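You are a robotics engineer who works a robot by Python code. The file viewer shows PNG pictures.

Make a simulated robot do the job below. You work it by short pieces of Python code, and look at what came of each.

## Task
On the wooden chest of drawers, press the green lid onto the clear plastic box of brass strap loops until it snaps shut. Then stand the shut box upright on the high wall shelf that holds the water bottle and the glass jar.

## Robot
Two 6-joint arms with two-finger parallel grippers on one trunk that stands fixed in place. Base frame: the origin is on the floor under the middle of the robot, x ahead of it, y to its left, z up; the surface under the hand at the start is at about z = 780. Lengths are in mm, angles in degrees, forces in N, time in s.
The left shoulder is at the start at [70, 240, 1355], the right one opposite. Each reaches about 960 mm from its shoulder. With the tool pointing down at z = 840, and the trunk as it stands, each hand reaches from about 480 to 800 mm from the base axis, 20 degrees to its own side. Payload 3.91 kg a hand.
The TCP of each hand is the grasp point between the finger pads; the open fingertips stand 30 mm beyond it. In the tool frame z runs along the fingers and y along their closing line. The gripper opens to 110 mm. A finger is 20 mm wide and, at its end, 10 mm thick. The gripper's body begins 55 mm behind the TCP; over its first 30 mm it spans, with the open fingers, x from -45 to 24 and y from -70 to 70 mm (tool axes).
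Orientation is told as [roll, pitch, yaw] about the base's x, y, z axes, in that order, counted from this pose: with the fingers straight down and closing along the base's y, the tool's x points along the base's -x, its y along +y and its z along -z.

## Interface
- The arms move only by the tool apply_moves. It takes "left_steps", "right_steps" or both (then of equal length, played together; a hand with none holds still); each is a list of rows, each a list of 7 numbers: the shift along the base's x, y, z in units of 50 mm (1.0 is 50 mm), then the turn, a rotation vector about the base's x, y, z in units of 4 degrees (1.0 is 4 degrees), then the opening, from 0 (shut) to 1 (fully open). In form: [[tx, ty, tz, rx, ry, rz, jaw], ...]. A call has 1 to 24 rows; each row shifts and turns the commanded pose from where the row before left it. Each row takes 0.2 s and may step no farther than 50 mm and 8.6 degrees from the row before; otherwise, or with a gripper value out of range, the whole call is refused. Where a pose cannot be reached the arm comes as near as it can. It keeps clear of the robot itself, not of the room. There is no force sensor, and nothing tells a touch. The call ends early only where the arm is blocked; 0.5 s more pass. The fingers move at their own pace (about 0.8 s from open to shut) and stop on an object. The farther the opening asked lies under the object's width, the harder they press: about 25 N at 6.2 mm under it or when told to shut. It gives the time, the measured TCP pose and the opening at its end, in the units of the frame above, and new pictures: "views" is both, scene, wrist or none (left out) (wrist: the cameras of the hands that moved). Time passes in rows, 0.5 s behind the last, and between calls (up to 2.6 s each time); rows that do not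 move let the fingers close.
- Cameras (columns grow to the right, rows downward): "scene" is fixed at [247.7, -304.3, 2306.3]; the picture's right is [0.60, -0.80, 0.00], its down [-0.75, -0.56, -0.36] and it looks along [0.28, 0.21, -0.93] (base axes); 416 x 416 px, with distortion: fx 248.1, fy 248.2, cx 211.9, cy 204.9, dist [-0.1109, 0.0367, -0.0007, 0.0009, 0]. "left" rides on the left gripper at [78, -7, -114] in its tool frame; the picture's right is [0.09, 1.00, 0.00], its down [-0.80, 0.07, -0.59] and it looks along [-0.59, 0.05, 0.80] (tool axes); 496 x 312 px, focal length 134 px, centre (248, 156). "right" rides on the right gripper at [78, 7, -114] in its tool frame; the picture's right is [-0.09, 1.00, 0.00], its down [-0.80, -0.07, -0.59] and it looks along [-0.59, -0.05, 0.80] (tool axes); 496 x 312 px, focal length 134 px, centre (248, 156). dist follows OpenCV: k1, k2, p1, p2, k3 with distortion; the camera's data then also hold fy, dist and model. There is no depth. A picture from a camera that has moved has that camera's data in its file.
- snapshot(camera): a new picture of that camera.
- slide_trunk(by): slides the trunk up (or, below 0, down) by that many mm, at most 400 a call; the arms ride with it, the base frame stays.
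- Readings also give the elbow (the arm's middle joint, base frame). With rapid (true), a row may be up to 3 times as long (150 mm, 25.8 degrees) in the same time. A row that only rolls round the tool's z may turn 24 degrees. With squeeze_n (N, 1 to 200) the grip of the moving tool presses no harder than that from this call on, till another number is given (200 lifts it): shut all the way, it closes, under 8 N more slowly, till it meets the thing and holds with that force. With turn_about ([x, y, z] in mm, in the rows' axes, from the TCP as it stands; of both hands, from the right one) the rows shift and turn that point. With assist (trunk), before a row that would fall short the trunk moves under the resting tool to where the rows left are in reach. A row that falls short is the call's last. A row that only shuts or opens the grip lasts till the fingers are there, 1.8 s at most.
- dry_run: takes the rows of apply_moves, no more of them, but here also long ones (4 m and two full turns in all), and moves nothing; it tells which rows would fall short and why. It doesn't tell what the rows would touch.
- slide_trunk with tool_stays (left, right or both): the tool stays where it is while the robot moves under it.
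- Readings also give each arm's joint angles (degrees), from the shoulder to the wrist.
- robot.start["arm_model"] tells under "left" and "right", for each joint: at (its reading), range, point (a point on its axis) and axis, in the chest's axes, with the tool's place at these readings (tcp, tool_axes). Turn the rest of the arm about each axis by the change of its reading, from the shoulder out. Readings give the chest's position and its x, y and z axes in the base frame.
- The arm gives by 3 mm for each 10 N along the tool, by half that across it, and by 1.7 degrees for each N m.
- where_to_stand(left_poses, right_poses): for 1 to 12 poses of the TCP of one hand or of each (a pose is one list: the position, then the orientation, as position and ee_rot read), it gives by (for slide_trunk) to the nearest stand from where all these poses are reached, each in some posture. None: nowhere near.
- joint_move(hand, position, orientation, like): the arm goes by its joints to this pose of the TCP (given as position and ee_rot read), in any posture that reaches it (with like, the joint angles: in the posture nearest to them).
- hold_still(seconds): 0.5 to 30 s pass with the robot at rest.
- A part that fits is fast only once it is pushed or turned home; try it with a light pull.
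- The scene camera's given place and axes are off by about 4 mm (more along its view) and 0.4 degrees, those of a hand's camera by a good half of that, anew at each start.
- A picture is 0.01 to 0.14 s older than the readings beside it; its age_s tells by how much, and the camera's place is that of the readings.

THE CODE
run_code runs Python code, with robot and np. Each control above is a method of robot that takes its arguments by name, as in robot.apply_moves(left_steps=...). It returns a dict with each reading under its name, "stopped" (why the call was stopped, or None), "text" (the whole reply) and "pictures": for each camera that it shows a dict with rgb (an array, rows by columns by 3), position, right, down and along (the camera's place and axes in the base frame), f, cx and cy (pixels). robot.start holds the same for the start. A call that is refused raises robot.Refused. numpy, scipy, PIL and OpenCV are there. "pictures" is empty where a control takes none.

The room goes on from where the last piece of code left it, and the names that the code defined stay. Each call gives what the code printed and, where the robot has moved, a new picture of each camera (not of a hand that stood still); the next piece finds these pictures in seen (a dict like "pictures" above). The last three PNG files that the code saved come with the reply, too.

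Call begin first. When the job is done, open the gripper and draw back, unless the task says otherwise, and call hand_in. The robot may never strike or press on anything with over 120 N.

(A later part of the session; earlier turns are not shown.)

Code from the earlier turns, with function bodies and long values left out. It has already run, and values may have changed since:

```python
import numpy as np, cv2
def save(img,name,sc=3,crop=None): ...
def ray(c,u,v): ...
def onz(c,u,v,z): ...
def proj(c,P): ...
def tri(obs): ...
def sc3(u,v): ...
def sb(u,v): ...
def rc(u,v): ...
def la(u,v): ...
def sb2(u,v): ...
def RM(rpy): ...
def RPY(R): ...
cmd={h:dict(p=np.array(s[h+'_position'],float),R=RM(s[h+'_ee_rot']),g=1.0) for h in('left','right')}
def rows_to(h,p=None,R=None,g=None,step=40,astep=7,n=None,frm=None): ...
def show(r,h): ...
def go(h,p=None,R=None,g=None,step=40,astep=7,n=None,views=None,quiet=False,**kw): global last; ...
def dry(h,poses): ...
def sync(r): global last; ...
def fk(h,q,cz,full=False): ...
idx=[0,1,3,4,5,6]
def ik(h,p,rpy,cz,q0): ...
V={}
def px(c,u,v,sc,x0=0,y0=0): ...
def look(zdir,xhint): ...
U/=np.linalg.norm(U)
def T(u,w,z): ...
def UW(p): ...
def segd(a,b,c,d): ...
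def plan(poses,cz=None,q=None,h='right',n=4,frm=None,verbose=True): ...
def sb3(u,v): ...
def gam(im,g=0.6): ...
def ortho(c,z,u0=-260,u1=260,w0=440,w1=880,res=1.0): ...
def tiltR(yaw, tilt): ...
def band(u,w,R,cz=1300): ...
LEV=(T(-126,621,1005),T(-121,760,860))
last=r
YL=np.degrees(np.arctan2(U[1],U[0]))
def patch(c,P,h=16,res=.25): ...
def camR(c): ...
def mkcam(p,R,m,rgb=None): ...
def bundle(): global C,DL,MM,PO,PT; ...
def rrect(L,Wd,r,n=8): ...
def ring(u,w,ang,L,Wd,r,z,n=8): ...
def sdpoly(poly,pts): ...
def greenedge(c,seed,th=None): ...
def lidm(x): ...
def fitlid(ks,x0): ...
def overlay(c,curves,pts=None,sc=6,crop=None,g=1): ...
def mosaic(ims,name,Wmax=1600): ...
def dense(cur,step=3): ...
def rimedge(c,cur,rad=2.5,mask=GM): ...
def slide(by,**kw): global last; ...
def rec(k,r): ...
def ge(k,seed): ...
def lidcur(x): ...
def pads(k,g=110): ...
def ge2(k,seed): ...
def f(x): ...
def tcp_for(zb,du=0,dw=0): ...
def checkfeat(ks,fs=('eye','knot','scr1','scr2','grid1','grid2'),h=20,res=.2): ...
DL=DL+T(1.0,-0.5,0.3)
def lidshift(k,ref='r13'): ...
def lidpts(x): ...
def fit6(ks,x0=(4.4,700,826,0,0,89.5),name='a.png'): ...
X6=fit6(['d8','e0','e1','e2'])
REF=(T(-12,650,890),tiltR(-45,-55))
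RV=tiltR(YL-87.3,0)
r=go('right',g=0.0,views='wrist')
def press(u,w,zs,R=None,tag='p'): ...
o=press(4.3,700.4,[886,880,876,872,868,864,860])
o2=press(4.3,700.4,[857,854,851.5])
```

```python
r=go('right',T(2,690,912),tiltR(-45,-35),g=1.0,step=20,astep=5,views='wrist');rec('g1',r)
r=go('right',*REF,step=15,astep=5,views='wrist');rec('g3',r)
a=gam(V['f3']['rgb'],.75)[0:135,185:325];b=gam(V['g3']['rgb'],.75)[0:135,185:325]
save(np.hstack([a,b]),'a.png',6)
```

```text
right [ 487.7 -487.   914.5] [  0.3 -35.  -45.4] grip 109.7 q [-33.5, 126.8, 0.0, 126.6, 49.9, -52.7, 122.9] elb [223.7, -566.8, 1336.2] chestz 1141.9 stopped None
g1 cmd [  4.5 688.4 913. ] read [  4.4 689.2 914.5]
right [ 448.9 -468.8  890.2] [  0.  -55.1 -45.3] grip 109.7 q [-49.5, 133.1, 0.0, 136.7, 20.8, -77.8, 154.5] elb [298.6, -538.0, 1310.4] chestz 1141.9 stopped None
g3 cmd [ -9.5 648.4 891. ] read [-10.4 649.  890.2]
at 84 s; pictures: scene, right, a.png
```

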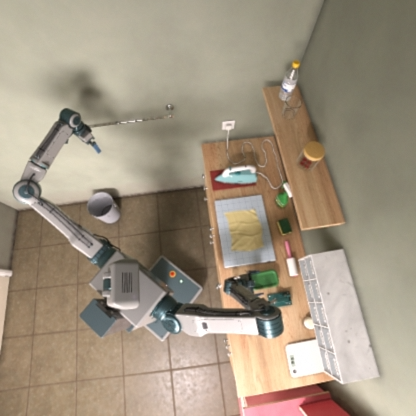

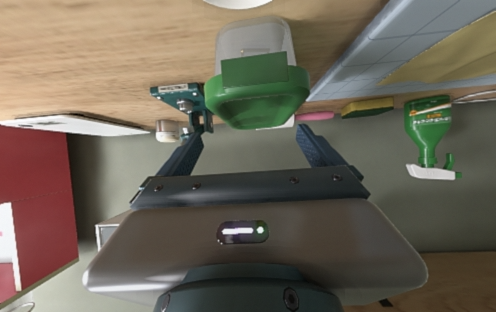

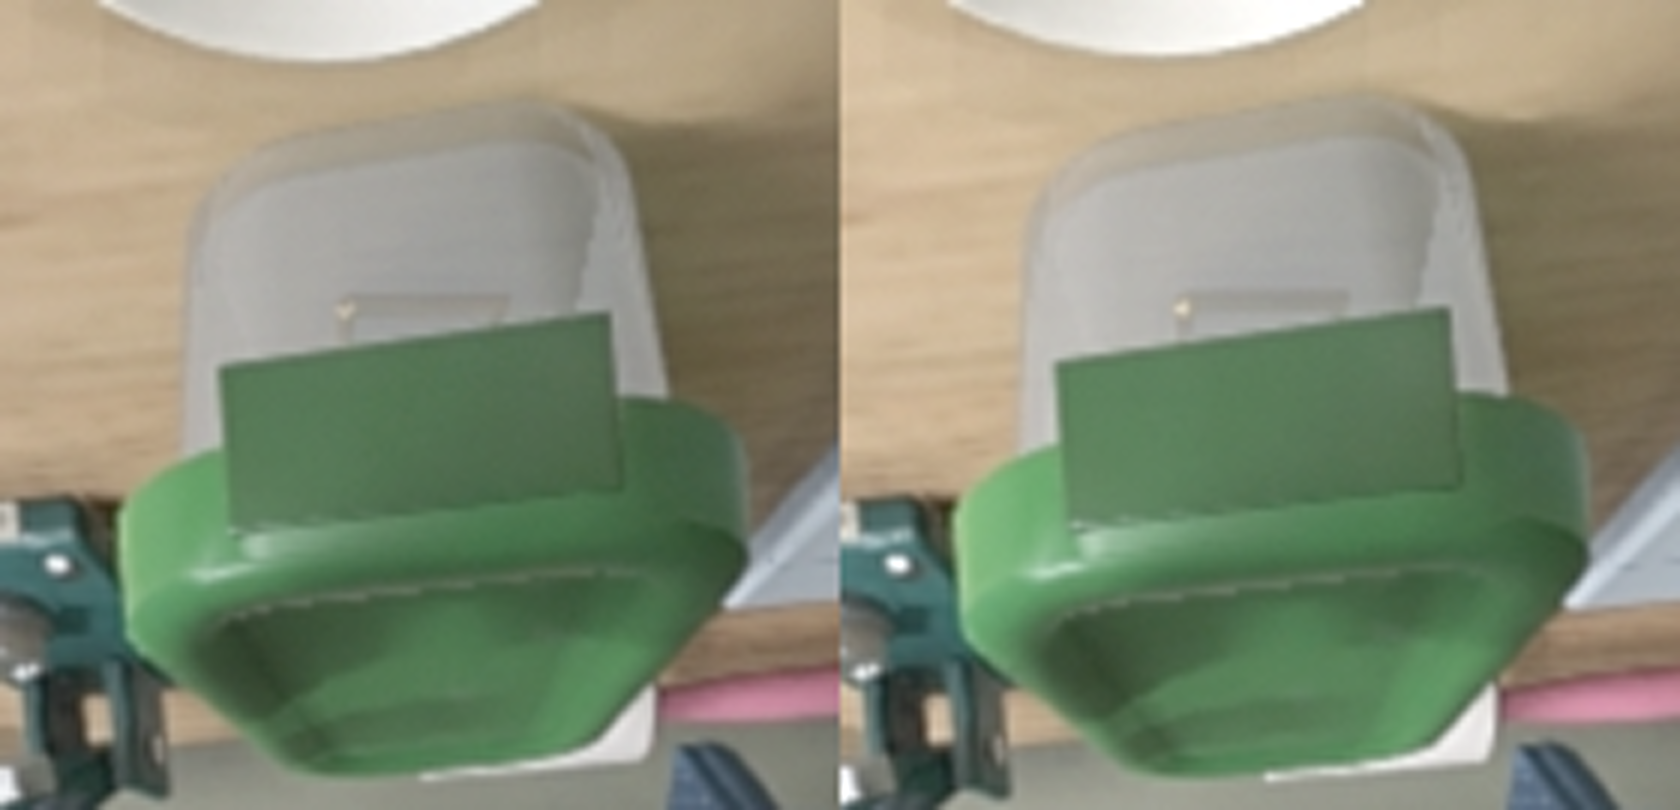

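```python
X6=fit6(['e0','e2','f0','g1','p0'],X6)
# tab corners, for the near end's place
for nm,a,b in (('tab top L',px(C['f2'],527,135,3),px(C['f3'],428,708,8,170,0)),('tab top R',px(C['f2'],853,86,3),px(C['f3'],950,650,8,170,0))):
    p,e=tri([a,b]);print(nm,UW(p),e)
```

```text
u,w,zb [  4.2 700.7 820.4] roll(+: -u side up) 0.97 pitch(+: near end up) -0.35 yaw 87.30 res 0.31
tab top L [-23.9 614.8 843.1] [0.7, 0.7]
tab top R [ 23.6 608.  846.3] [0.2, 0.2]
at 84 s; pictures: a.png
```

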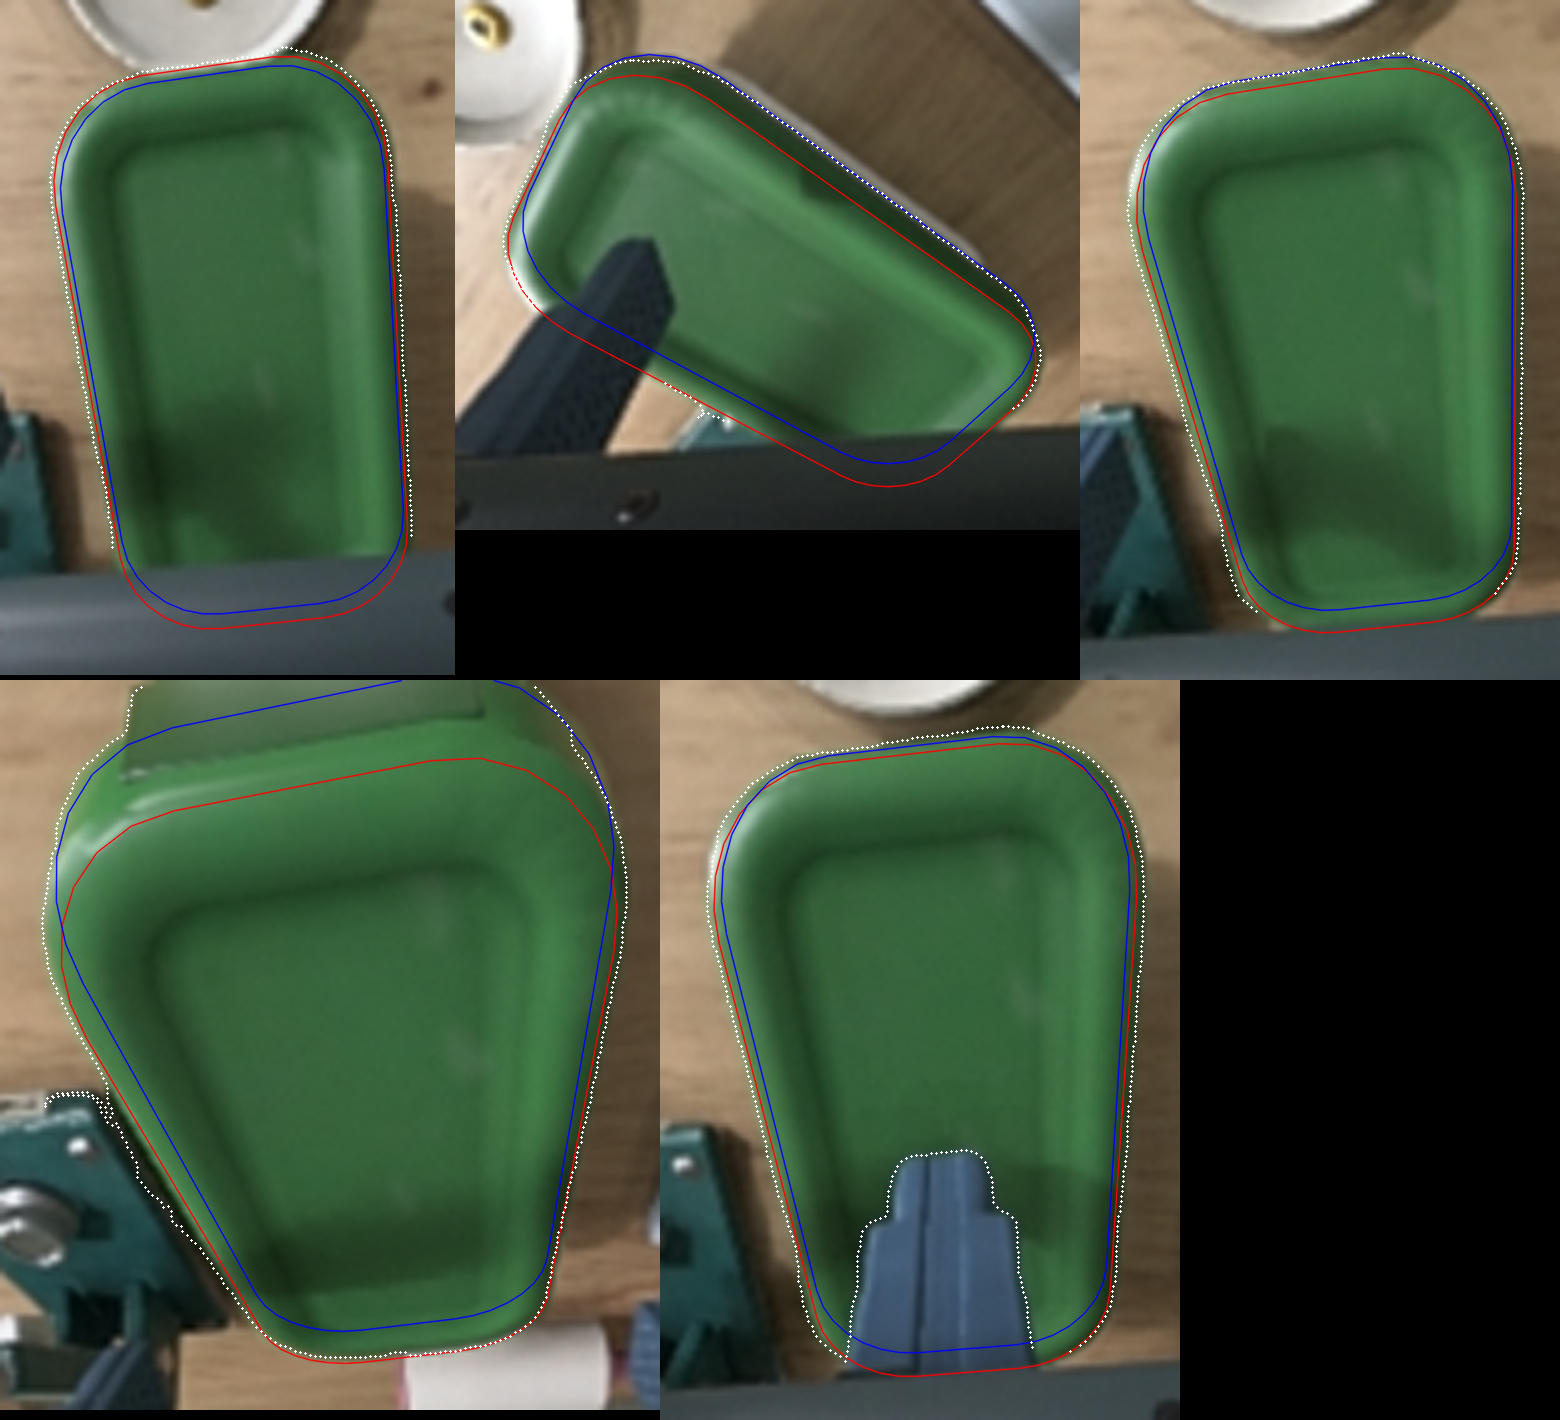

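```python
YB=YL-87.3
RG=tiltR(YB,-40)
hd=np.array([np.cos(np.radians(YB)),np.sin(np.radians(YB)),0])
PG=T(4.0,700.7,853)-hd*8
route=[(PG+[0,0,45]-DL,RG),(PG+[0,0,22]-DL,RG),(PG-DL,RG)]
plan(route,n=1)
r=go('right',*route[0],step=15,astep=4,views='wrist');rec('h0',r)
r=go('right',*route[1],step=8,views='wrist');rec('h1',r)
A=lidpts(X6);mosaic([overlay(C['h1'],[A[:32],A[64:]]+pads('h1'),None,6,crop=(130,0,370,190))],'a.png')
```

```text
[  1.1 694.3 897. ] [  0.  -40.  -42.6] q [-38.2 126.1 126.7  38.4 -54.8 128.9] e 0.0 elb [-234.7  571.6 1320.2] lev fore 127 hand 124
[  1.1 694.3 874. ] [  0.  -40.  -42.6] q [-43.1 128.2 125.6  34.5 -53.6 134.6] e 0.0 elb [-211.9  581.1 1314.5] lev fore 118 hand 126
[  1.1 694.3 852. ] [  0.  -40.  -42.6] q [-47.7 130.4 124.3  31.  -52.7 140.1] e 0.0 elb [-188.9  589.7 1307. ] lev fore 110 hand 129
right [ 489.5 -491.   898.6] [  0.1 -40.3 -42.5] grip 109.7 q [-37.7, 126.2, 0.0, 127.3, 38.3, -55.3, 129.3] elb [237.1, -571.0, 1320.3] chestz 1141.9 stopped None
h0 cmd [  3.6 692.7 898. ] read [  2.9 693.3 898.6]
right [ 488.8 -489.7  875.5] [  0.1 -39.8 -42.6] grip 109.7 q [-42.5, 128.4, 0.0, 126.1, 34.9, -53.9, 134.6] elb [259.7, -559.7, 1317.4] chestz 1141.9 stopped None
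h1 cmd [  3.6 692.7 875. ] read [  3.3 691.9 875.5]
at 86 s; pictures: scene, right, a.png
```

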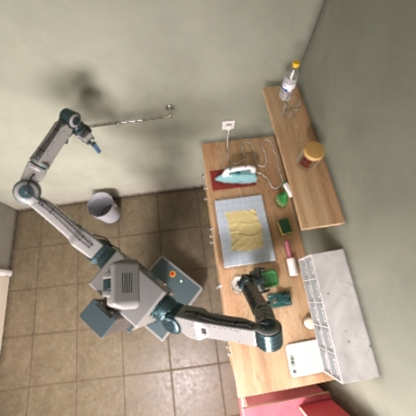

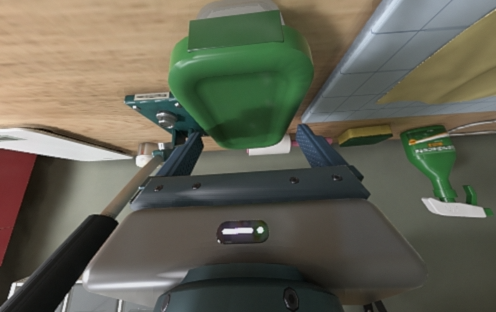

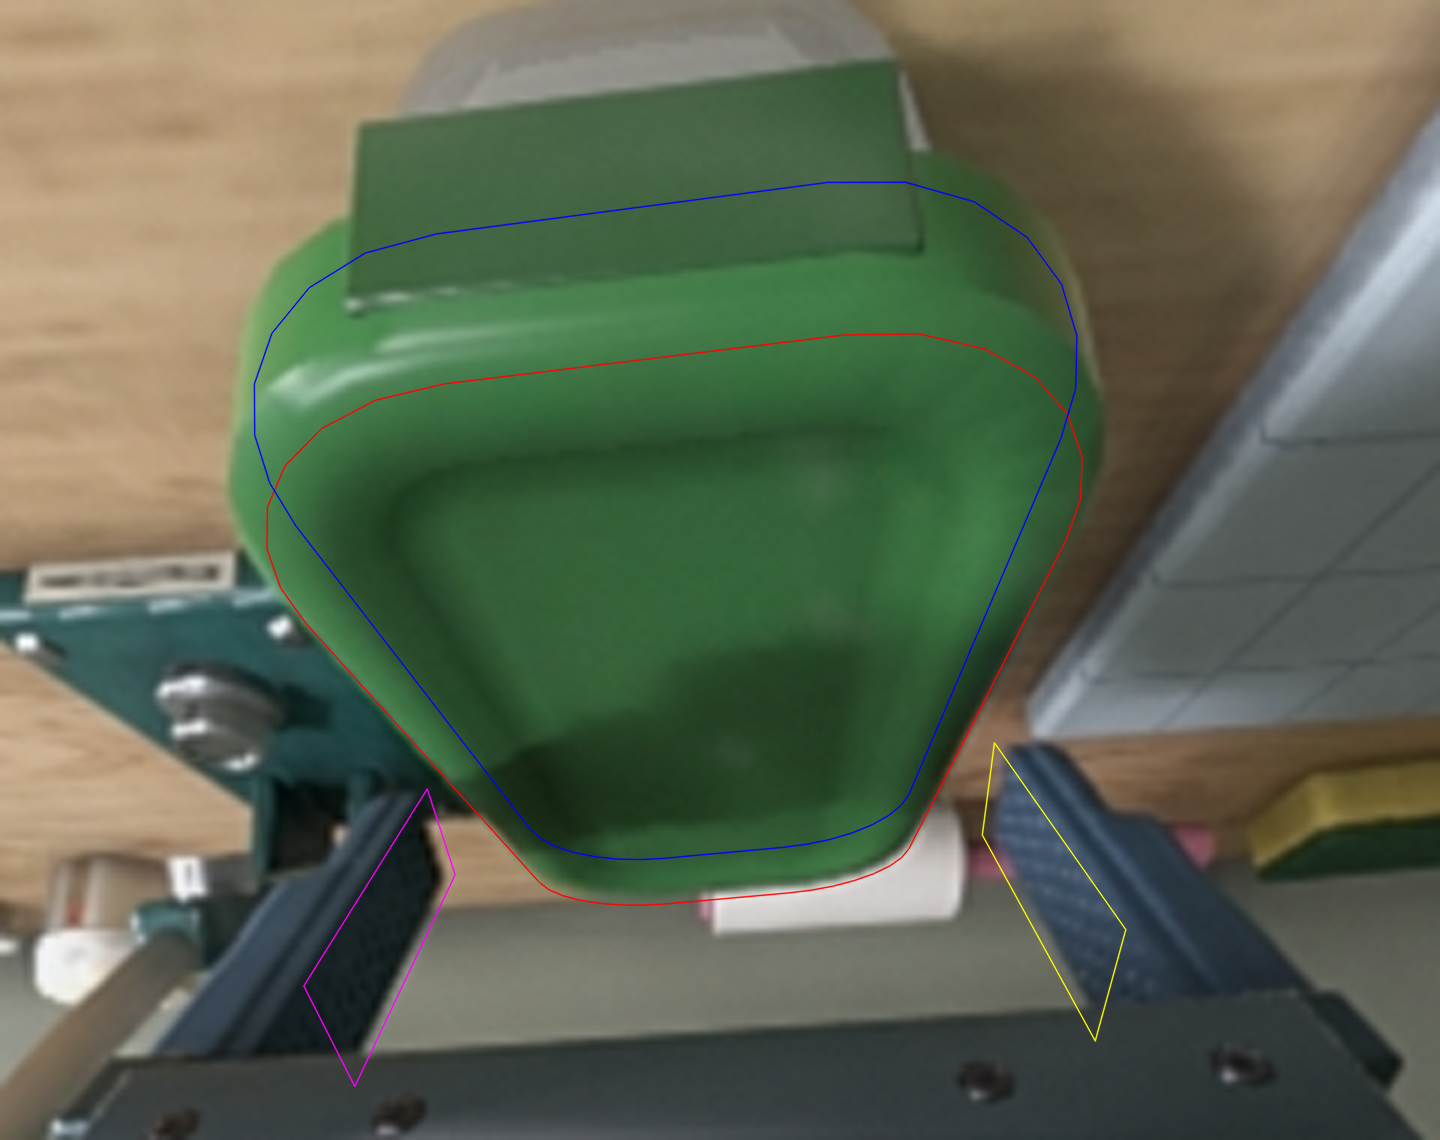

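```python
PG=PG-U*0.3+[0,0,-1]
r=go('right',PG-DL,RG,step=8,views='wrist');rec('h2',r)
r=go('right',g=0.0,views='wrist');rec('h3',r)
r=go('right',PG-DL+[0,0,15],RG,step=3,views='wrist');rec('h4',r)
mosaic([cv2.resize(gam(V[k]['rgb'][0:190,120:380],.8),None,fx=3,fy=3,interpolation=cv2.INTER_CUBIC) for k in('h2','h3','h4')],'a.png')
```

```text
right [ 489.8 -490.8  850.9] [  0.  -39.9 -42.6] grip 109.7 q [-47.6, 130.7, 0.0, 124.5, 31.0, -52.8, 140.5] elb [285.5, -552.5, 1310.0] chestz 1141.9 stopped None
h2 cmd [  3.3 692.7 852. ] read [  3.2 693.4 850.9]
right [ 489.6 -490.7  850.9] [ -0.1 -39.7 -42.4] grip 97.2 q [-47.6, 130.8, 0.0, 124.5, 31.1, -52.8, 140.5] elb [280.6, -549.4, 1307.8] chestz 1141.9 stopped None
h3 cmd [  3.3 692.7 852. ] read [  3.1 693.2 850.9]
right [ 487.5 -490.8  865.9] [ -0.2 -39.7 -42.4] grip 97.2 q [-43.9, 128.6, 0.0, 125.8, 33.8, -53.7, 135.9] elb [262.9, -559.3, 1309.3] chestz 1141.9 stopped None
h4 cmd [  3.3 692.7 867. ] read [  1.6 691.8 865.9]
at 90 s; pictures: scene, right, a.png
```

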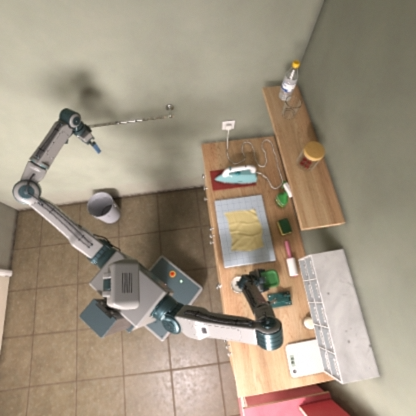

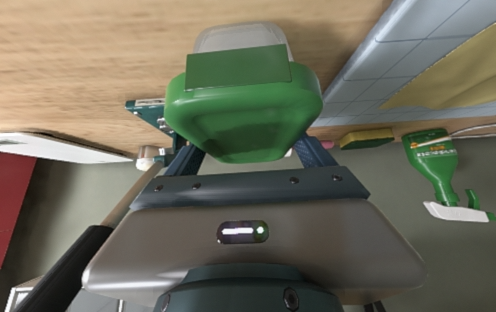

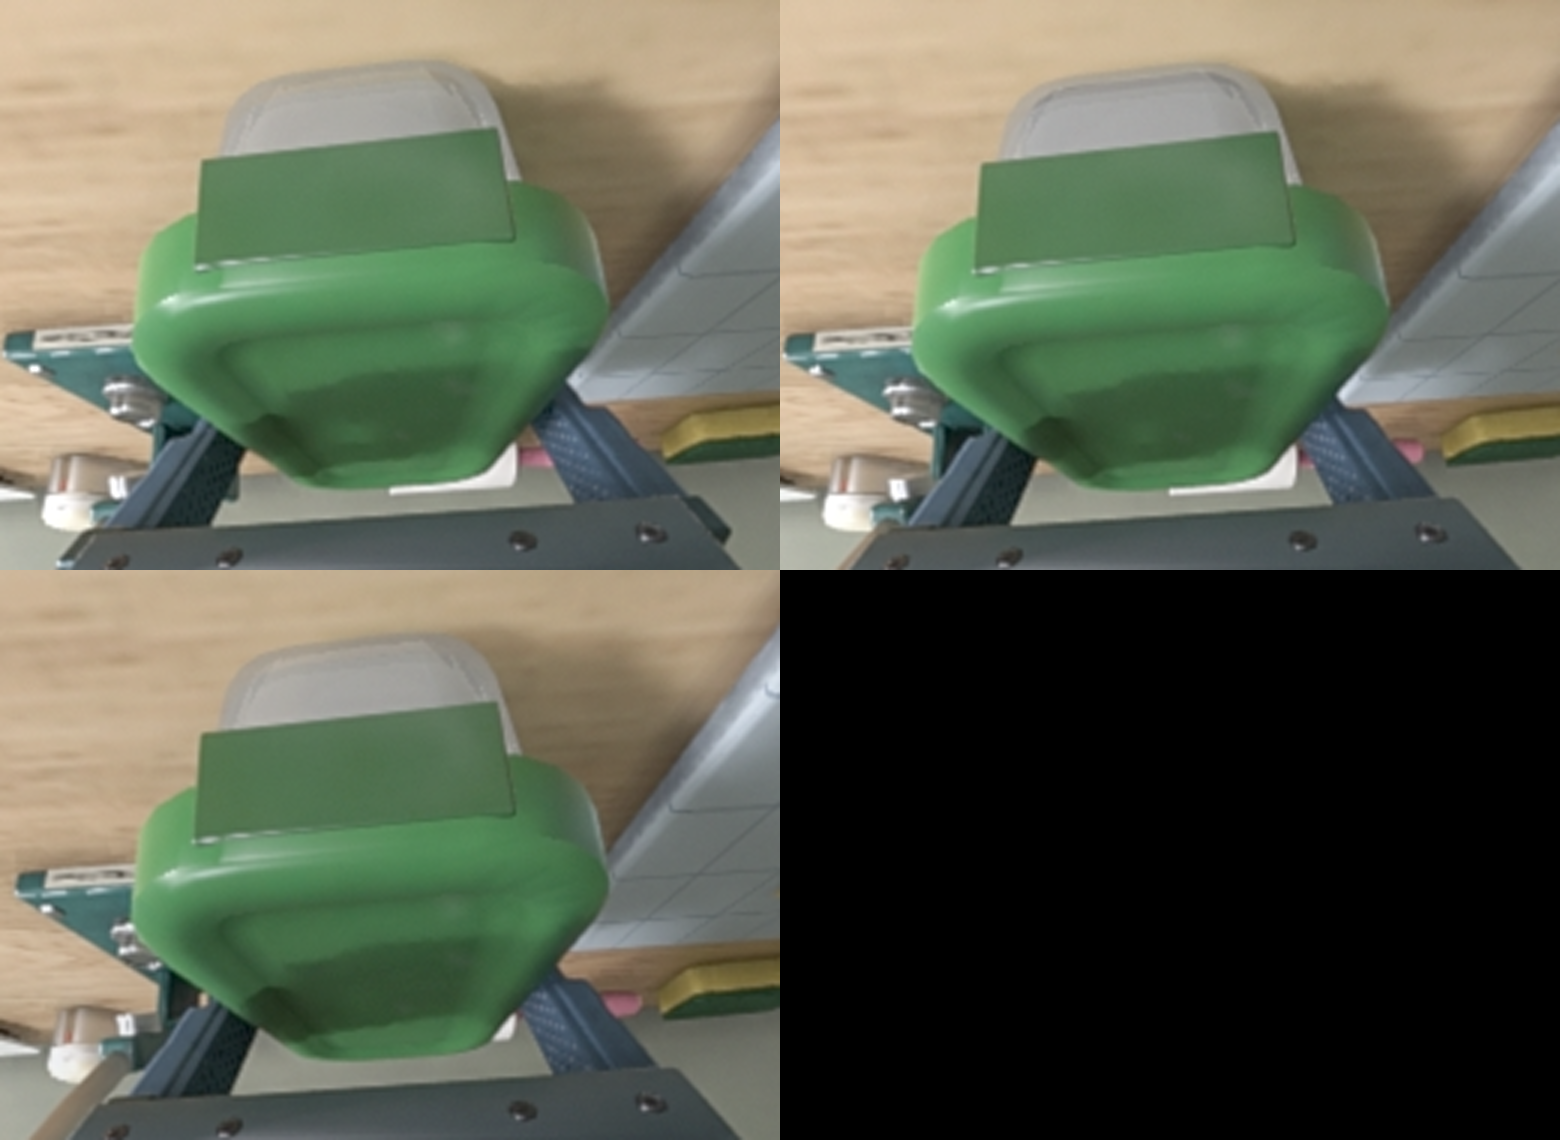

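```python
r=go('right',PG-DL,RG,step=3,quiet=True)
r=go('right',g=1.0,quiet=True)
r=go('right',PG-DL+[0,0,50],RG,step=12,views='wrist');rec('h5',r)
qd=[10,35,0,100,60,-70,60]
for cz in (1440,1400,1350,1300):
    for p in (PG,PG+[0,0,100],T(20,650,1150),T(290,870,1395)):
        qq,e=ik('right',p,RG,cz,qd);P,_,pts=fk('right',qq,cz,True)
        print(cz,UW(p),qq[idx],'e%.1f'%e,'elb',UW(pts[3]),'lev %.0f'%segd(pts[3],pts[5],*LEV))
```

```text
right [ 488.5 -491.   901.8] [  0.4 -39.8 -42.9] grip 110.1 q [-36.5, 125.2, 0.0, 127.6, 39.3, -55.4, 127.7] elb [226.4, -572.8, 1319.7] chestz 1141.9 stopped None
h5 cmd [  3.3 692.7 902. ] read [  2.2 692.6 901.8]
1440 [  3.3 692.7 852. ] [ -7.   22.7  89.3  -9.1 -55.2  54.4] e0.0 elb [-248.   314.9 1062.7] lev 124
1440 [  3.3 692.7 952. ] [ -8.1  29.7 104.6  -2.1 -69.5  54.4] e0.0 elb [-282.3  343.8 1085.1] lev 148
1440 [  20.  650. 1150.] [   0.6   40.2  129.8    9.7 -101.6   56.8] e0.0 elb [-287.7  424.9 1127.6] lev 248
1440 [ 290.  870. 1395.] [ 68.    9.2  65.  -18.6 -98.8  26.5] e0.0 elb [ 108.1  535.8 1308.3] lev 392
1400 [  3.3 692.7 852. ] [ -7.8  25.3  95.9  -6.3 -61.   54.1] e0.0 elb [-262.9  323.6 1030.5] lev 122
1400 [  3.3 692.7 952. ] [ -7.6  33.1 109.7   0.9 -75.   55.1] e0.0 elb [-293.4  361.7 1057.2] lev 141
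1400 [  20.  650. 1150.] [   5.1   43.4  132.2   14.4 -107.3   57.9] e0.0 elb [-283.   453.5 1105.6] lev 225
1400 [ 290.  870. 1395.] [  72.4    9.    62.8  -19.3 -100.6   25.3] e0.0 elb [ 115.6  541.4 1298. ] lev 388
1350 [  3.3 692.7 852. ] [ -8.1  28.9 103.2  -2.9 -68.1  54.2] e0.0 elb [-279.3  339.9  992.3] lev 118
1350 [  3.3 692.7 952. ] [ -6.2  37.7 115.3   5.3 -81.7  56.5] e0.0 elb [-305.1  388.4 1025.9] lev 131
1350 [  20.  650. 1150.] [  12.2   46.4  134.2   20.2 -114.4   58.5] e0.0 elb [-270.6  487.1 1078.3] lev 192
1350 [ 290.  870. 1395.] [  78.3    8.7   58.9  -20.2 -102.3   24. ] e0.0 elb [ 123.4  546.1 1288.9] lev 385
1300 [  3.3 692.7 852. ] [ -7.6  33.1 109.7   0.9 -75.   55.1] e0.0 elb [-293.4  361.7  957.2] lev 114
1300 [  3.3 692.7 952. ] [ -3.8  42.8 120.1  10.3 -88.1  58.4] e0.0 elb [-314.   418.5  998.9] lev 119
1300 [  20.  650. 1150.] [  16.9   54.7  135.3   31.4 -115.    64. ] e13.0 elb [-291.1  520.2 1079.8] lev 186
1300 [ 290.  870. 1395.] [  84.8    8.3   53.5  -21.3 -103.    23.1] e0.0 elb [ 128.7  547.6 1284.4] lev 385
at 93 s; pictures: scene, right
```

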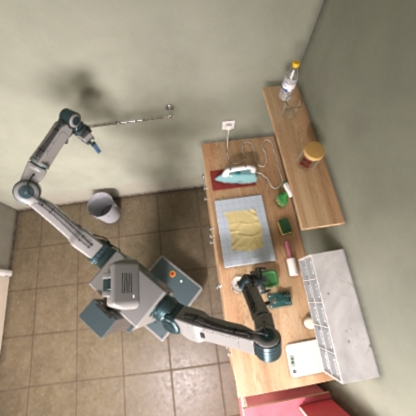

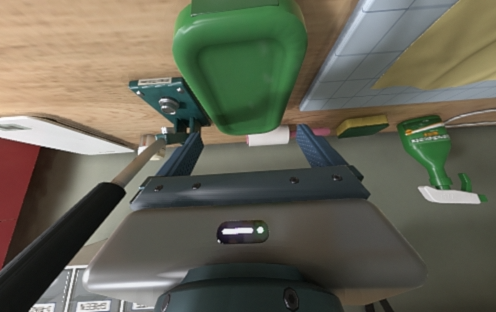

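```python
r=slide(290)
qa=np.array(last['right_joint angles']);cz=last['chest position'][2]
for tgt in (T(100,650,1200),T(150,680,1250)):
    qb,e=ik('right',tgt,RG,cz,qd);print(qb,e)
    for t in np.linspace(0,1,9):
        P,R_,pts=fk('right',qa+t*(qb-qa),cz,True);print('  %.2f'%t,'tcp',UW(P),'wrist',UW(pts[5]),'elb',UW(pts[3]),'lev %.0f %.0f'%(segd(pts[3],pts[5],*LEV),segd(pts[5],P+30*R_[:,2],*LEV)))
```

```text
right [ 489.6 -490.8 1192.3] [  0.5 -39.9 -42.9] grip 110.1 q [-35.8, 124.9, 0.0, 127.7, 39.7, -55.7, 126.9] elb [222.6, -576.1, 1606.7] chestz 1429.7 stopped None
[  18.8   19.2    0.   126.7   -7.8 -114.9   36.1] 8.374279698538567e-13
  0.00 tcp [   1.6  691.4 1195.5] wrist [  -5.4  569.3 1341. ] elb [-246.3  567.  1609.1] lev 361 230
  0.12 tcp [ -19.3  714.1 1211.8] wrist [ -29.6  577.8 1343.8] elb [-322.1  554.9 1553.3] lev 355 244
  0.25 tcp [ -36.1  728.  1219.3] wrist [ -45.   580.9 1339.2] elb [-374.5  537.5 1478.8] lev 346 252
  0.38 tcp [ -45.1  733.8 1218.6] wrist [ -48.9  580.  1330.1] elb [-398.6  518.  1392.3] lev 336 253
  0.50 tcp [ -43.   732.2 1211.8] wrist [ -40.4  576.1 1320.2] elb [-392.   498.4 1302.3] lev 317 247
  0.62 tcp [ -27.5  723.4 1202.2] wrist [ -19.5  569.5 1313.4] elb [-355.3  479.5 1217.6] lev 284 240
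  0.75 tcp [   2.5  707.2 1193.9] wrist [  11.9  559.9 1313.5] elb [-291.9  460.9 1146.5] lev 243 239
  0.88 tcp [  46.   683.2 1191.7] wrist [  51.2  546.4 1323.6] elb [-207.8  441.  1096. ] lev 211 253
  1.00 tcp [ 100.  650. 1200.] wrist [  94.2  528.  1345.6] elb [-110.8  417.4 1070.4] lev 214 289
[  30.1   12.3    0.   118.5  -15.4 -115.    28.5] 8.987355381957142
  0.00 tcp [   1.6  691.4 1195.5] wrist [  -5.4  569.3 1341. ] elb [-246.3  567.  1609.1] lev 361 230
  0.12 tcp [ -18.7  726.1 1221.8] wrist [ -30.6  585.5 1349.1] elb [-327.8  552.4 1550.4] lev 359 259
  0.25 tcp [ -37.3  749.7 1236.7] wrist [ -46.5  595.6 1347.5] elb [-380.3  534.1 1469.2] lev 352 278
  0.38 tcp [ -47.7  763.  1240. ] wrist [ -49.2  601.2 1339.6] elb [-397.7  516.1 1375.1] lev 342 286
  0.50 tcp [ -43.9  766.9 1234.4] wrist [ -36.   603.2 1330.4] elb [-377.9  500.6 1279.8] lev 314 284
  0.62 tcp [ -21.5  761.9 1225. ] wrist [  -6.8  601.5 1325.7] elb [-323.   487.5 1195.3] lev 267 281
  0.75 tcp [  20.8  747.4 1219. ] wrist [  36.3  594.9 1331.2] elb [-239.1  475.  1131.9] lev 215 286
  0.88 tcp [  80.8  721.8 1223.8] wrist [  89.1  581.2 1351.2] elb [-135.7  459.3 1097.1] lev 186 311
  1.00 tcp [ 152.3  682.6 1245.4] wrist [ 145.2  557.5 1388.2] elb [ -24.3  436.  1094.1] lev 229 364
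at 98 s; pictures: scene, right, left
```

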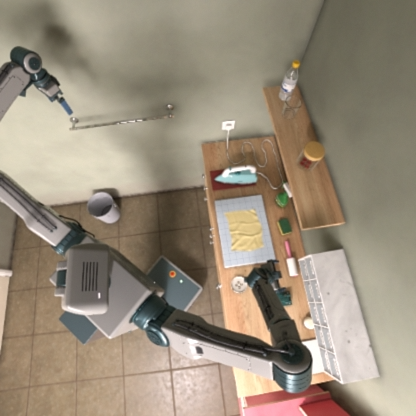

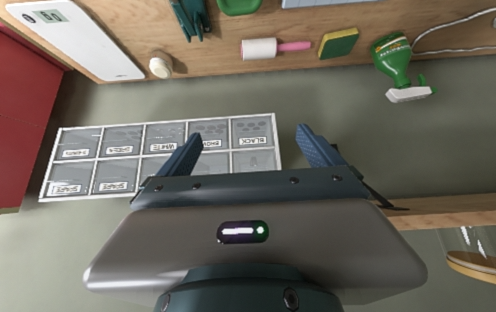

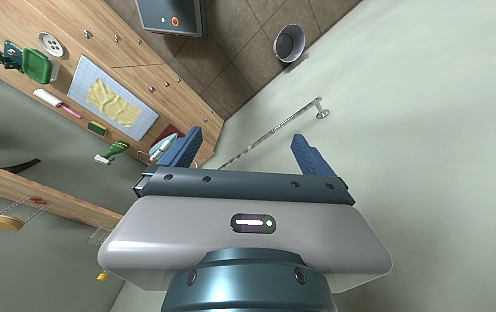

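```python
tgt=T(30,670,1160);qb,e=ik('right',tgt,RG,cz,qd);print(qb,e)
r=robot.joint_move(hand='right',position=[float(v) for v in tgt],orientation=[float(v) for v in RPY(RG)],like=[float(v) for v in qb]);last=r;show(r,'right')
cmd['right'].update(p=tgt.copy(),R=RG.copy());DL=np.array([0,0,0.]);print(tgt)
for tl in (45,50,55):
    R=tiltR(YB,-tl);print(tl)
    for p in (PG,T(30,680,1100),T(60,700,1250),T(70,710,1350),T(80,740,1440),T(180,800,1440),T(290,870,1440),T(290,870,1392)):
        qq,e=ik('right',p,R,cz,qd);P,_,pts=fk('right',qq,cz,True)
        print('  ',UW(p),qq[idx],'e%.1f'%e,'elb',UW(pts[3]),'lev %.0f'%segd(pts[3],pts[5],*LEV))
```

```text
[   5.8   40.     0.   127.5   11.2 -103.8   54.4] 3.8126190420312913e-13
right [ 491.6 -454.2 1158.7] [  0.2 -39.8 -42.8] grip 110.1 q [-46.6, 139.5, 0.0, 128.0, 34.3, -52.6, 147.5] elb [311.0, -505.8, 1628.8] chestz 1428.6 stopped None
[ 492.4 -455.3 1160. ]
45
   [  3.3 692.7 852. ] [ -8.3  22.1  90.8 -15.2 -52.8  58. ] e0.0 elb [-251.4  305.3 1051.3] lev 132
   [  30.  680. 1100.] [ -1.   34.7 122.8   0.2 -90.7  53.2] e0.0 elb [-272.1  396.1 1092.7] lev 218
   [  60.  700. 1250.] [  21.3   35.4  125.8    6.2 -112.5   44.1] e0.0 elb [-185.4  487.5 1126.1] lev 190
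   [  70.  710. 1350.] [  32.4   40.7  124.    14.9 -115.    43.1] e33.7 elb [-175.6  539.6 1178.8] lev 198
   [  80.  740. 1440.] [  45.9   38.5  115.3   12.8 -115.    34. ] e58.3 elb [-123.6  573.7 1221.8] lev 222
   [ 180.  800. 1440.] [  60.4   16.2   94.6  -15.4 -115.    19.6] e3.9 elb [  52.2  549.3 1254.1] lev 315
   [ 290.  870. 1440.] [ 71.7   8.4  65.6 -21.9 -98.1  24.6] e0.0 elb [ 118.1  537.9 1322.6] lev 409
   [ 290.  870. 1392.] [ 66.4   8.6  68.1 -21.2 -95.9  26.2] e0.0 elb [ 108.6  530.7 1287.1] lev 378
50
   [  3.3 692.7 852. ] [ -9.2  20.8  90.2 -22.8 -49.   62.6] e0.0 elb [-249.7  294.6 1048.5] lev 141
   [  30.  680. 1100.] [ -2.9  32.9 123.3  -5.9 -86.7  53.2] e0.0 elb [-272.7  380.5 1085.2] lev 221
   [  60.  700. 1250.] [  19.    34.3  127.3    1.1 -108.4   43.2] e0.0 elb [-188.7  475.6 1116.7] lev 194
   [  70.  710. 1350.] [  32.6   35.9  125.4    5.2 -115.    38.1] e20.7 elb [-148.2  529.2 1161.7] lev 183
   [  80.  740. 1440.] [  46.4   34.1  116.7    3.5 -115.    29.5] e42.7 elb [ -95.3  566.4 1210.9] lev 215
   [ 180.  800. 1440.] [  58.5   15.7   97.4  -17.5 -111.8   19.1] e0.0 elb [  50.5  543.4 1241.9] lev 305
   [ 290.  870. 1440.] [ 69.3   7.9  68.9 -24.4 -94.7  24.4] e0.0 elb [ 117.4  532.3 1306.1] lev 397
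   [ 290.  870. 1392.] [ 64.1   8.1  71.1 -23.8 -92.3  26.2] e0.0 elb [ 107.2  524.1 1271.6] lev 367
55
   [  3.3 692.7 852. ] [ -9.9  19.5  89.1 -31.2 -45.5  68.1] e0.0 elb [-247.2  284.9 1045.9] lev 151
   [  30.  680. 1100.] [ -4.7  31.  123.5 -12.  -82.3  53.6] e0.0 elb [-272.7  364.4 1078.2] lev 223
   [  60.  700. 1250.] [  16.7   33.1  128.4   -4.1 -104.    42.6] e0.0 elb [-192.   462.5 1107.2] lev 200
   [  70.  710. 1350.] [  32.7   32.5  127.    -2.2 -115.    34.1] e5.0 elb [-128.   520.3 1150.4] lev 177
   [  80.  740. 1440.] [  46.4   31.3  118.6   -3.  -115.    26.4] e25.4 elb [ -77.6  559.9 1203.5] lev 213
   [ 180.  800. 1440.] [  56.4   15.3   99.8  -19.6 -107.5   18.9] e0.0 elb [  47.9  536.5 1228.5] lev 296
   [ 290.  870. 1440.] [ 67.    7.4  71.9 -26.8 -90.9  24.4] e0.0 elb [ 116.3  526.4 1290.3] lev 386
   [ 290.  870. 1392.] [ 61.8   7.5  73.8 -26.4 -88.3  26.4] e0.0 elb [ 105.4  517.2 1256.8] lev 357
at 100 s; pictures: scene, right
```

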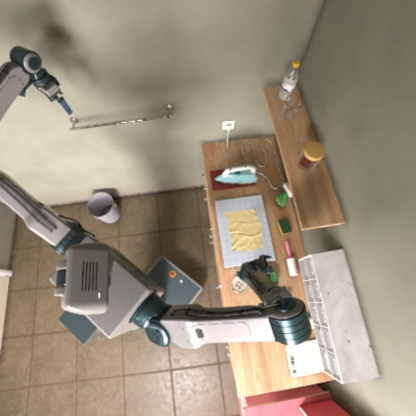

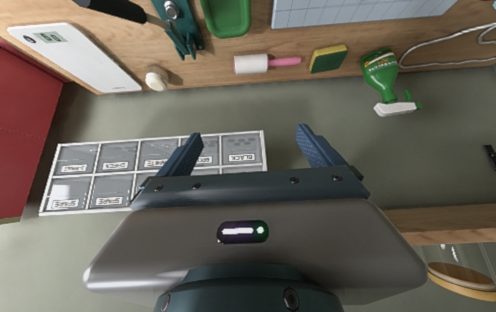

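```python
print(last['text'])
RG2=tiltR(YB,-50)
for tgt in (T(130,680,1170),T(200,680,1170)):
    qb,e=ik('right',tgt,RG2,cz,qd);print(qb,e);dry('right',[(tgt,RG2)])
print(robot.where_to_stand(right_poses=[[*map(float,PG),*map(float,RPY(RG2))],[*map(float,T(290,870,1392)),*map(float,RPY(RG2))]])['text'])
```

```text
clock: 99.7
left_position: [440.4, 620.2, 1577.5]
left_ee_rot: [0.0, 0.1, 0.0]
left_grip_width: 110.2
left_joint angles: [0.1, 131.7, 0.0, 77.3, 131.0, -98.4, -9.5]
left_elbow: [91.7, 545.9, 1701.4]
right_position: [491.6, -454.2, 1158.7]
right_ee_rot: [0.2, -39.8, -42.8]
right_grip_width: 110.1
right_joint angles: [-46.6, 139.5, 0.0, 128.0, 34.3, -52.6, 147.5]
right_elbow: [311.0, -505.8, 1628.8]
trunk travel left (down, up): [-927.0, 13.0]
chest position: [2.6, -0.3, 1428.6]
chest axes: [[1.0, 0.0, -0.002], [0.0, 1.0, -0.0003], [0.002, 0.0003, 1.0]]
[ 15.6  12.7   0.  120.3 -19.9 -96.9  33.9] 1.1717267813069578e-12
right hand would fall short: row 1 (row 1: joint 2 at its end (1 is at the shoulder); short by 80.0 mm and 8.0 degrees; another posture of the arm reaches the last pose; with assist the robot looks for a place from which the rows are in reach)
[ 21.5   0.9   0.  112.3 -30.4 -92.5  29.5] 2.695408108749033e-13
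right hand would fall short: row 1 (row 1: joint 2 at its end (1 is at the shoulder); short by 149.0 mm and 9.0 degrees; another posture of the arm reaches the last pose; with assist the robot looks for a place from which the rows are in reach)
by: 0.0
at 100 s; pictures: scene
```

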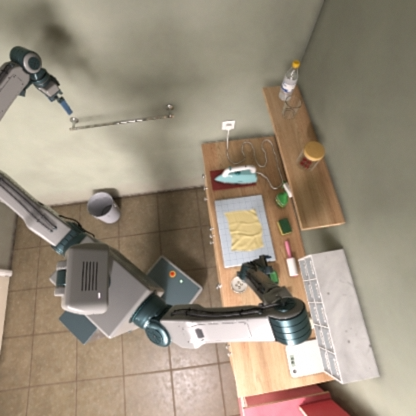

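```python
qa=np.array(last['right_joint angles']);tgt=T(130,640,1190);qb,e=ik('right',tgt,RG2,cz,qd);print(qb,e)
wmax=0;lmin=1e9
for t in np.linspace(0,1,9):
    P,R_,pts=fk('right',qa+t*(qb-qa),cz,True);l=min(segd(pts[3],pts[5],*LEV),segd(pts[5],P+30*R_[:,2],*LEV));wmax=max(wmax,UW(P)[1]);lmin=min(lmin,l)
    print('  %.2f'%t,'tcp',UW(P),'wrist',UW(pts[5]),'elb',UW(pts[3]),'lev %.0f'%l)
if wmax<775 and lmin>150:
    r=robot.joint_move(hand='right',position=[float(v) for v in tgt],orientation=[float(v) for v in RPY(RG2)],like=[float(v) for v in qb]);last=r;show(r,'right')
    cmd['right'].update(p=tgt.copy(),R=RG2.copy());print(tgt)
```

```text
[  15.1    6.9    0.   126.6  -25.5 -101.    28.7] 1.8313728033290147e-13
  0.00 tcp [  29.3  668.4 1162.5] wrist [  22.8  546.4 1308.1] elb [-135.4  578.2 1630.5] lev 217
  0.12 tcp [   3.9  702.6 1189.2] wrist [ -14.6  565.  1319. ] elb [-250.4  574.  1591.5] lev 235
  0.25 tcp [ -19.9  724.3 1204.2] wrist [ -43.2  572.7 1316.3] elb [-340.8  553.8 1518.8] lev 247
  0.38 tcp [ -36.1  734.5 1207.2] wrist [ -56.9  572.1 1303.6] elb [-394.4  524.1 1420.8] lev 249
  0.50 tcp [ -39.1  734.7 1200.6] wrist [ -51.9  565.8 1286.6] elb [-403.6  490.3 1310.7] lev 242
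  0.62 tcp [ -24.4  725.5 1188.7] wrist [ -27.6  555.1 1272.6] elb [-367.3  455.7 1204. ] lev 234
  0.75 tcp [  10.   707.3 1178.1] wrist [  13.6  540.4 1268.7] elb [-290.5  421.  1116.3] lev 234
  0.88 tcp [  63.1  679.4 1176.2] wrist [  66.3  520.7 1280.8] elb [-184.2  384.7 1060. ] lev 230
  1.00 tcp [ 130.  640. 1190.] wrist [ 123.1  494.6 1312.1] elb [ -63.2  343.9 1042.8] lev 281
Traceback (most recent call last):
  File "code53", line 8, in <module>
    r=robot.joint_move(hand='right',position=[float(v) for v in tgt],orientation=[float(v) for v in RPY(RG2)],like=[float(v) for v in qb]);last=r;show(r,'right')
Refused: it found no way there; nothing moved
at 100 s; pictures: scene
```

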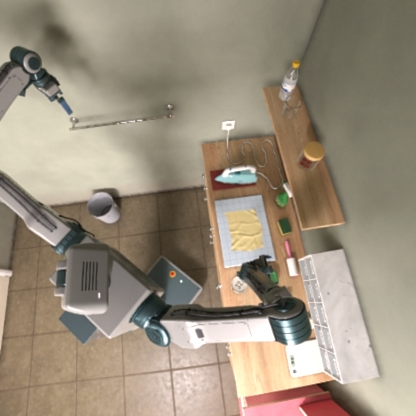

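```python
def tryjm(tgt,R,q0=qd,verbose=True):
    global last
    qa=np.array(last['right_joint angles']);qb,e=ik('right',tgt,R,cz,q0)
    wmax=0;lmin=1e9
    for t in np.linspace(0,1,13):
        P,R_,pts=fk('right',qa+t*(qb-qa),cz,True);lmin=min(lmin,segd(pts[3],pts[5],*LEV),segd(pts[5],P+30*R_[:,2],*LEV));wmax=max(wmax,UW(P)[1])
    print(UW(tgt),qb[idx],'e%.1f wmax %.0f lev %.0f'%(e,wmax,lmin))
    if e>.5 or wmax>785 or lmin<140: print('  skipped');return False
    try:
        r=robot.joint_move(hand='right',position=[float(v) for v in tgt],orientation=[float(v) for v in RPY(R)],like=[float(v) for v in qb])
    except robot.Refused as ex:
        print('  refused:',ex);return False
    last=r;show(r,'right');cmd['right'].update(p=tgt.copy(),R=R.copy());return True
for tgt,R in [(T(130,690,1130),tiltR(YB,-55)),(T(150,700,1180),tiltR(YB,-70)),(T(200,650,1100),tiltR(YB,-50)),(T(130,640,1100),tiltR(YB,-50))]:
    if tryjm(tgt,R): break
```

```text
[ 130.  690. 1130.] [ 10.5  11.7 116.7 -24.1 -85.   37.5] e0.0 wmax 760 lev 205
  refused: it found no way there; nothing moved
[ 150.  700. 1180.] [ 11.8   6.9 116.9 -37.  -73.   36.4] e0.0 wmax 761 lev 209
  refused: it found no way there; nothing moved
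[ 200.  650. 1100.] [ 13.1  -3.2 111.1 -34.3 -83.4  33.3] e0.0 wmax 767 lev 191
  refused: it found no way there; nothing moved
[ 130.  640. 1100.] [  5.9   5.9 120.2 -26.4 -87.1  35.9] e0.0 wmax 738 lev 185
  refused: it found no way there; nothing moved
at 100 s; pictures: scene
```

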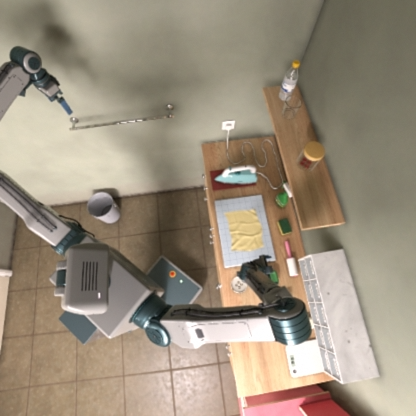

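```python
qa=np.array(last['right_joint angles'])
for u in (-10,-30,-40,-50,-55):
    p=T(u,670,1170)
    a,e1=ik('right',p,RG,cz,qa);b,e2=ik('right',p,RG,cz,qd);print(u,a[idx],round(e1,1),b[idx],round(e2,1))
```

```text
-10 [-39.7 123.1 130.3  34.1 -58.9 131.2] 0.0 [ -1.9  56.9 130.4  23.2 -97.   68.4] 0.0
-30 [-34.4 111.3 131.2  33.8 -64.  119.6] 0.0 [ -9.1  68.8 131.2  28.6 -89.4  78.6] 0.0
-40 [-29.4 101.8 131.6  33.7 -68.6 110. ] 0.0 [-15.   78.2 131.6  31.3 -83.   87.1] 0.0
-50 [-22.7  90.  131.7  33.  -75.6  98.4] 4.5 [-22.7  90.  131.7  33.  -75.6  98.4] 4.5
-55 [-22.9  90.  131.6  32.8 -75.8  98.5] 8.5 [-22.9  90.  131.6  32.8 -75.8  98.5] 8.5
at 100 s; pictures: none, as the robot has not moved
```

```python
r=go('right',T(-38,670,1170),RG,step=15)
ok=tryjm(T(-30,670,1170),RG)
```

```text
right [ 445.6 -503.9 1169. ] [ -0.1 -39.8 -42.6] grip 110.1 q [-30.2, 103.2, 0.0, 131.5, 33.6, -67.7, 111.4] elb [135.4, -637.0, 1504.8] chestz 1432.3 stopped None
[ -30.  670. 1170.] [ -9.1  68.8 131.2  28.6 -89.4  78.6] e0.0 wmax 677 lev 181
right [ 450.4 -497.7 1169.3] [  0.  -40.3 -42.9] grip 110.1 q [-9.5, 68.6, 0.0, 131.4, 27.9, -89.3, 79.1] elb [64.4, -622.1, 1280.6] chestz 1432.7 stopped None
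at 104 s; pictures: scene, right
```

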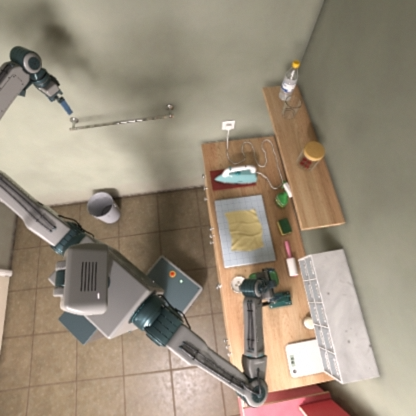

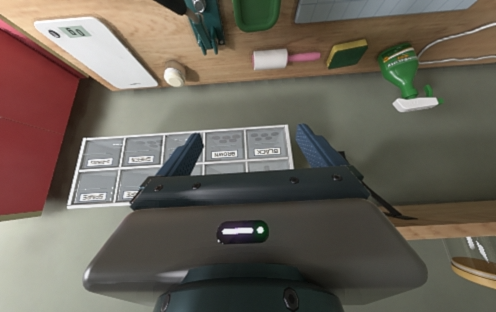

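```python
RG=tiltR(YB,-52)
RS=tiltR(YL-90,-52)
route=[(T(20,670,1100),RG),(T(280,650,1150),RS),(T(290,660,1300),RS),(T(290,670,1440),RS),(T(290,870,1440),RS),(T(290,870,1392),RS)]
plan(route,n=2);dry('right',route)
dry('right',[(T(20,670,1100),RG),(PG+[0,0,100],RG),(PG,RG)])
```

```text
[  -5.  670. 1135.] [ -0.  -46.  -42.6] q [ -6.2  47.8 128.9   8.2 -91.6  63.8] e 0.0 elb [-338.8  429.5 1157.2] lev fore 254 hand 184
[  20.  670. 1100.] [  0.  -52.  -42.6] q [ -6.2  33.6 125.1  -8.1 -84.8  55.3] e 0.0 elb [-289.5  369.7 1091.4] lev fore 229 hand 181
[ 150.  660. 1125.] [ -0. -52. -44.] q [ 10.8   4.4 117.2 -29.5 -87.3  34.9] e 0.0 elb [ -71.6  310.6 1035.7] lev fore 292 hand 303
[ 280.  650. 1150.] [ -0.  -52.  -45.3] q [ 23.1 -13.3 102.5 -47.  -82.9  33.2] e 0.0 elb [  72.8  276.6 1074.6] lev fore 399 hand 432
[ 285.  655. 1225.] [  0.  -52.  -45.3] q [ 30.5 -13.9 104.9 -47.7 -90.6  27.2] e 0.0 elb [ 107.1  304.6 1101. ] lev fore 405 hand 467
[ 290.  660. 1300.] [  0.  -52.  -45.3] q [ 39.1 -13.9 105.1 -48.6 -97.8  22.1] e 0.0 elb [ 141.   337.6 1137.8] lev fore 411 hand 511
[ 290.  665. 1370.] [  0.  -52.  -45.3] q [  47.7  -13.1  104.1  -49.1 -104.2   18. ] e 0.0 elb [ 166.8  371.8 1180.1] lev fore 422 hand 555
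[ 290.  670. 1440.] [  0.  -52.  -45.3] q [  56.8  -11.8  101.1  -49.2 -109.7   14.8] e 0.0 elb [ 187.5  404.6 1231.3] lev fore 443 hand 604
[ 290.  770. 1440.] [  0.  -52.  -45.3] q [  61.7   -0.3   87.5  -35.7 -104.3   22. ] e 0.0 elb [ 147.   479.2 1257.6] lev fore 398 hand 620
[ 290.  870. 1440.] [  0.  -52.  -45.3] q [ 68.5   7.1  69.1 -27.8 -93.4  26.5] e 0.0 elb [ 120.7  527.5 1303.7] lev fore 399 hand 651
[ 290.  870. 1416.] [  0.  -52.  -45.3] q [ 65.9   7.1  70.3 -27.5 -92.3  27.4] e 0.0 elb [ 115.8  523.5 1286.2] lev fore 383 hand 636
[ 290.  870. 1392.] [  0.  -52.  -45.3] q [ 63.4   7.2  71.2 -27.4 -91.   28.4] e 0.0 elb [ 110.5  519.  1269.7] lev fore 369 hand 620
right hand would fall short: row 2, 3 (row 2: the arm would meet the robot's body; short by 9.0 mm and 0.0 degrees; another posture of the arm reaches the last pose; with assist the robot looks for a place from which the rows are in reach)
every row is in reach
at 104 s; pictures: scene
```

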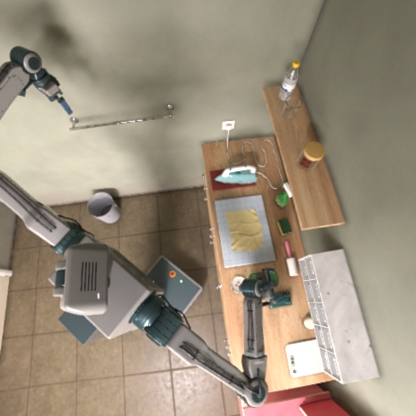

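```python
for z in (1310,1320,1330): print(z,[UW(onz(*sb2(u,v),z)) for u,v in [(372,1077),(630,1033),(137,228)]])
route=[(T(20,670,1120),RG),(T(215,665,1160),RS),(T(230,670,1300),RS),(T(250,675,1440),RS),(T(290,800,1460),RS)]
plan(route,n=1);d=dry('right',route)
if 'every row' in d['text']:
    for i,(p,R) in enumerate(route[:4]):
        r=go('right',p,R,step=30,views='wrist');rec('s%d'%i,r)
    save(V['s2']['rgb'],'a.png',3);save(V['s3']['rgb'],'b.png',3)
```

```text
1310 [array([ 180.5,  799.4, 1310. ]), array([ 185.5,  997. , 1310. ]), array([ 975.3,  800.1, 1310. ])]
1320 [array([ 178.3,  795.3, 1320. ]), array([ 183.2,  990.9, 1320. ]), array([ 965.1,  796. , 1320. ])]
1330 [array([ 176.1,  791.2, 1330. ]), array([ 181. ,  984.8, 1330. ]), array([ 954.9,  791.9, 1330. ])]
[  20.  670. 1120.] [  0.  -52.  -42.6] q [ -4.8  35.4 127.   -6.2 -87.8  55.4] e 0.0 elb [-290.4  383.7 1098.3] lev fore 235 hand 192
[ 215.  665. 1160.] [ -0.  -52.  -45.3] q [ 20.   -4.7 110.8 -38.4 -88.1  31.2] e 0.0 elb [  18.4  308.5 1056.6] lev fore 341 hand 377
[ 230.  670. 1300.] [  0.  -52.  -45.3] q [  36.4   -6.3  113.   -41.6 -102.9   19.9] e 0.0 elb [  96.9  369.8 1117.6] lev fore 354 hand 465
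[ 250.  675. 1440.] [  0.  -52.  -45.3] q [  55.6   -7.4  106.5  -45.9 -113.2   12.1] e 0.0 elb [ 165.5  426.6 1220.7] lev fore 411 hand 578
[ 290.  800. 1460.] [  0.  -52.  -45.3] q [  65.8    2.2   81.5  -32.9 -102.5   22.8] e 0.0 elb [ 142.2  500.1 1284.4] lev fore 406 hand 642
every row is in reach
right [ 485.4 -461.7 1119.1] [ -0.5 -52.  -42. ] grip 110.1 q [-4.9, 35.4, 0.0, 127.1, -6.1, -87.8, 55.2] elb [62.7, -476.3, 1101.1] chestz 1432.1 stopped None
s0 cmd [  20.  670. 1120.] read [  20.5  669.6 1119.1]
right [ 621.1 -321.8 1158.3] [  0.1 -51.8 -45.4] grip 110.1 q [20.0, -4.5, 0.0, 111.2, -38.2, -88.3, 31.2] elb [226.6, -207.3, 1058.2] chestz 1432.5 stopped None
s1 cmd [ 215.  665. 1160.] read [ 215.4  665.5 1158.3]
right [ 635.2 -313.9 1297.8] [  0.1 -51.8 -45.4] grip 110.1 q [36.3, -6.4, 0.0, 113.5, -41.7, -103.1, 19.8] elb [328.8, -192.2, 1116.8] chestz 1432.5 stopped None
s2 cmd [ 230.  670. 1300.] read [ 231.   669.8 1297.8]
right [ 648.4 -302.7 1439.4] [  0.  -51.8 -45.4] grip 110.1 q [55.6, -7.4, 0.0, 107.8, -46.2, -114.1, 11.3] elb [414.9, -185.9, 1221.8] chestz 1432.4 stopped None
s3 cmd [ 250.  675. 1440.] read [ 248.2  671.1 1439.4]
at 112 s; pictures: scene, right, a.png, b.png
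```

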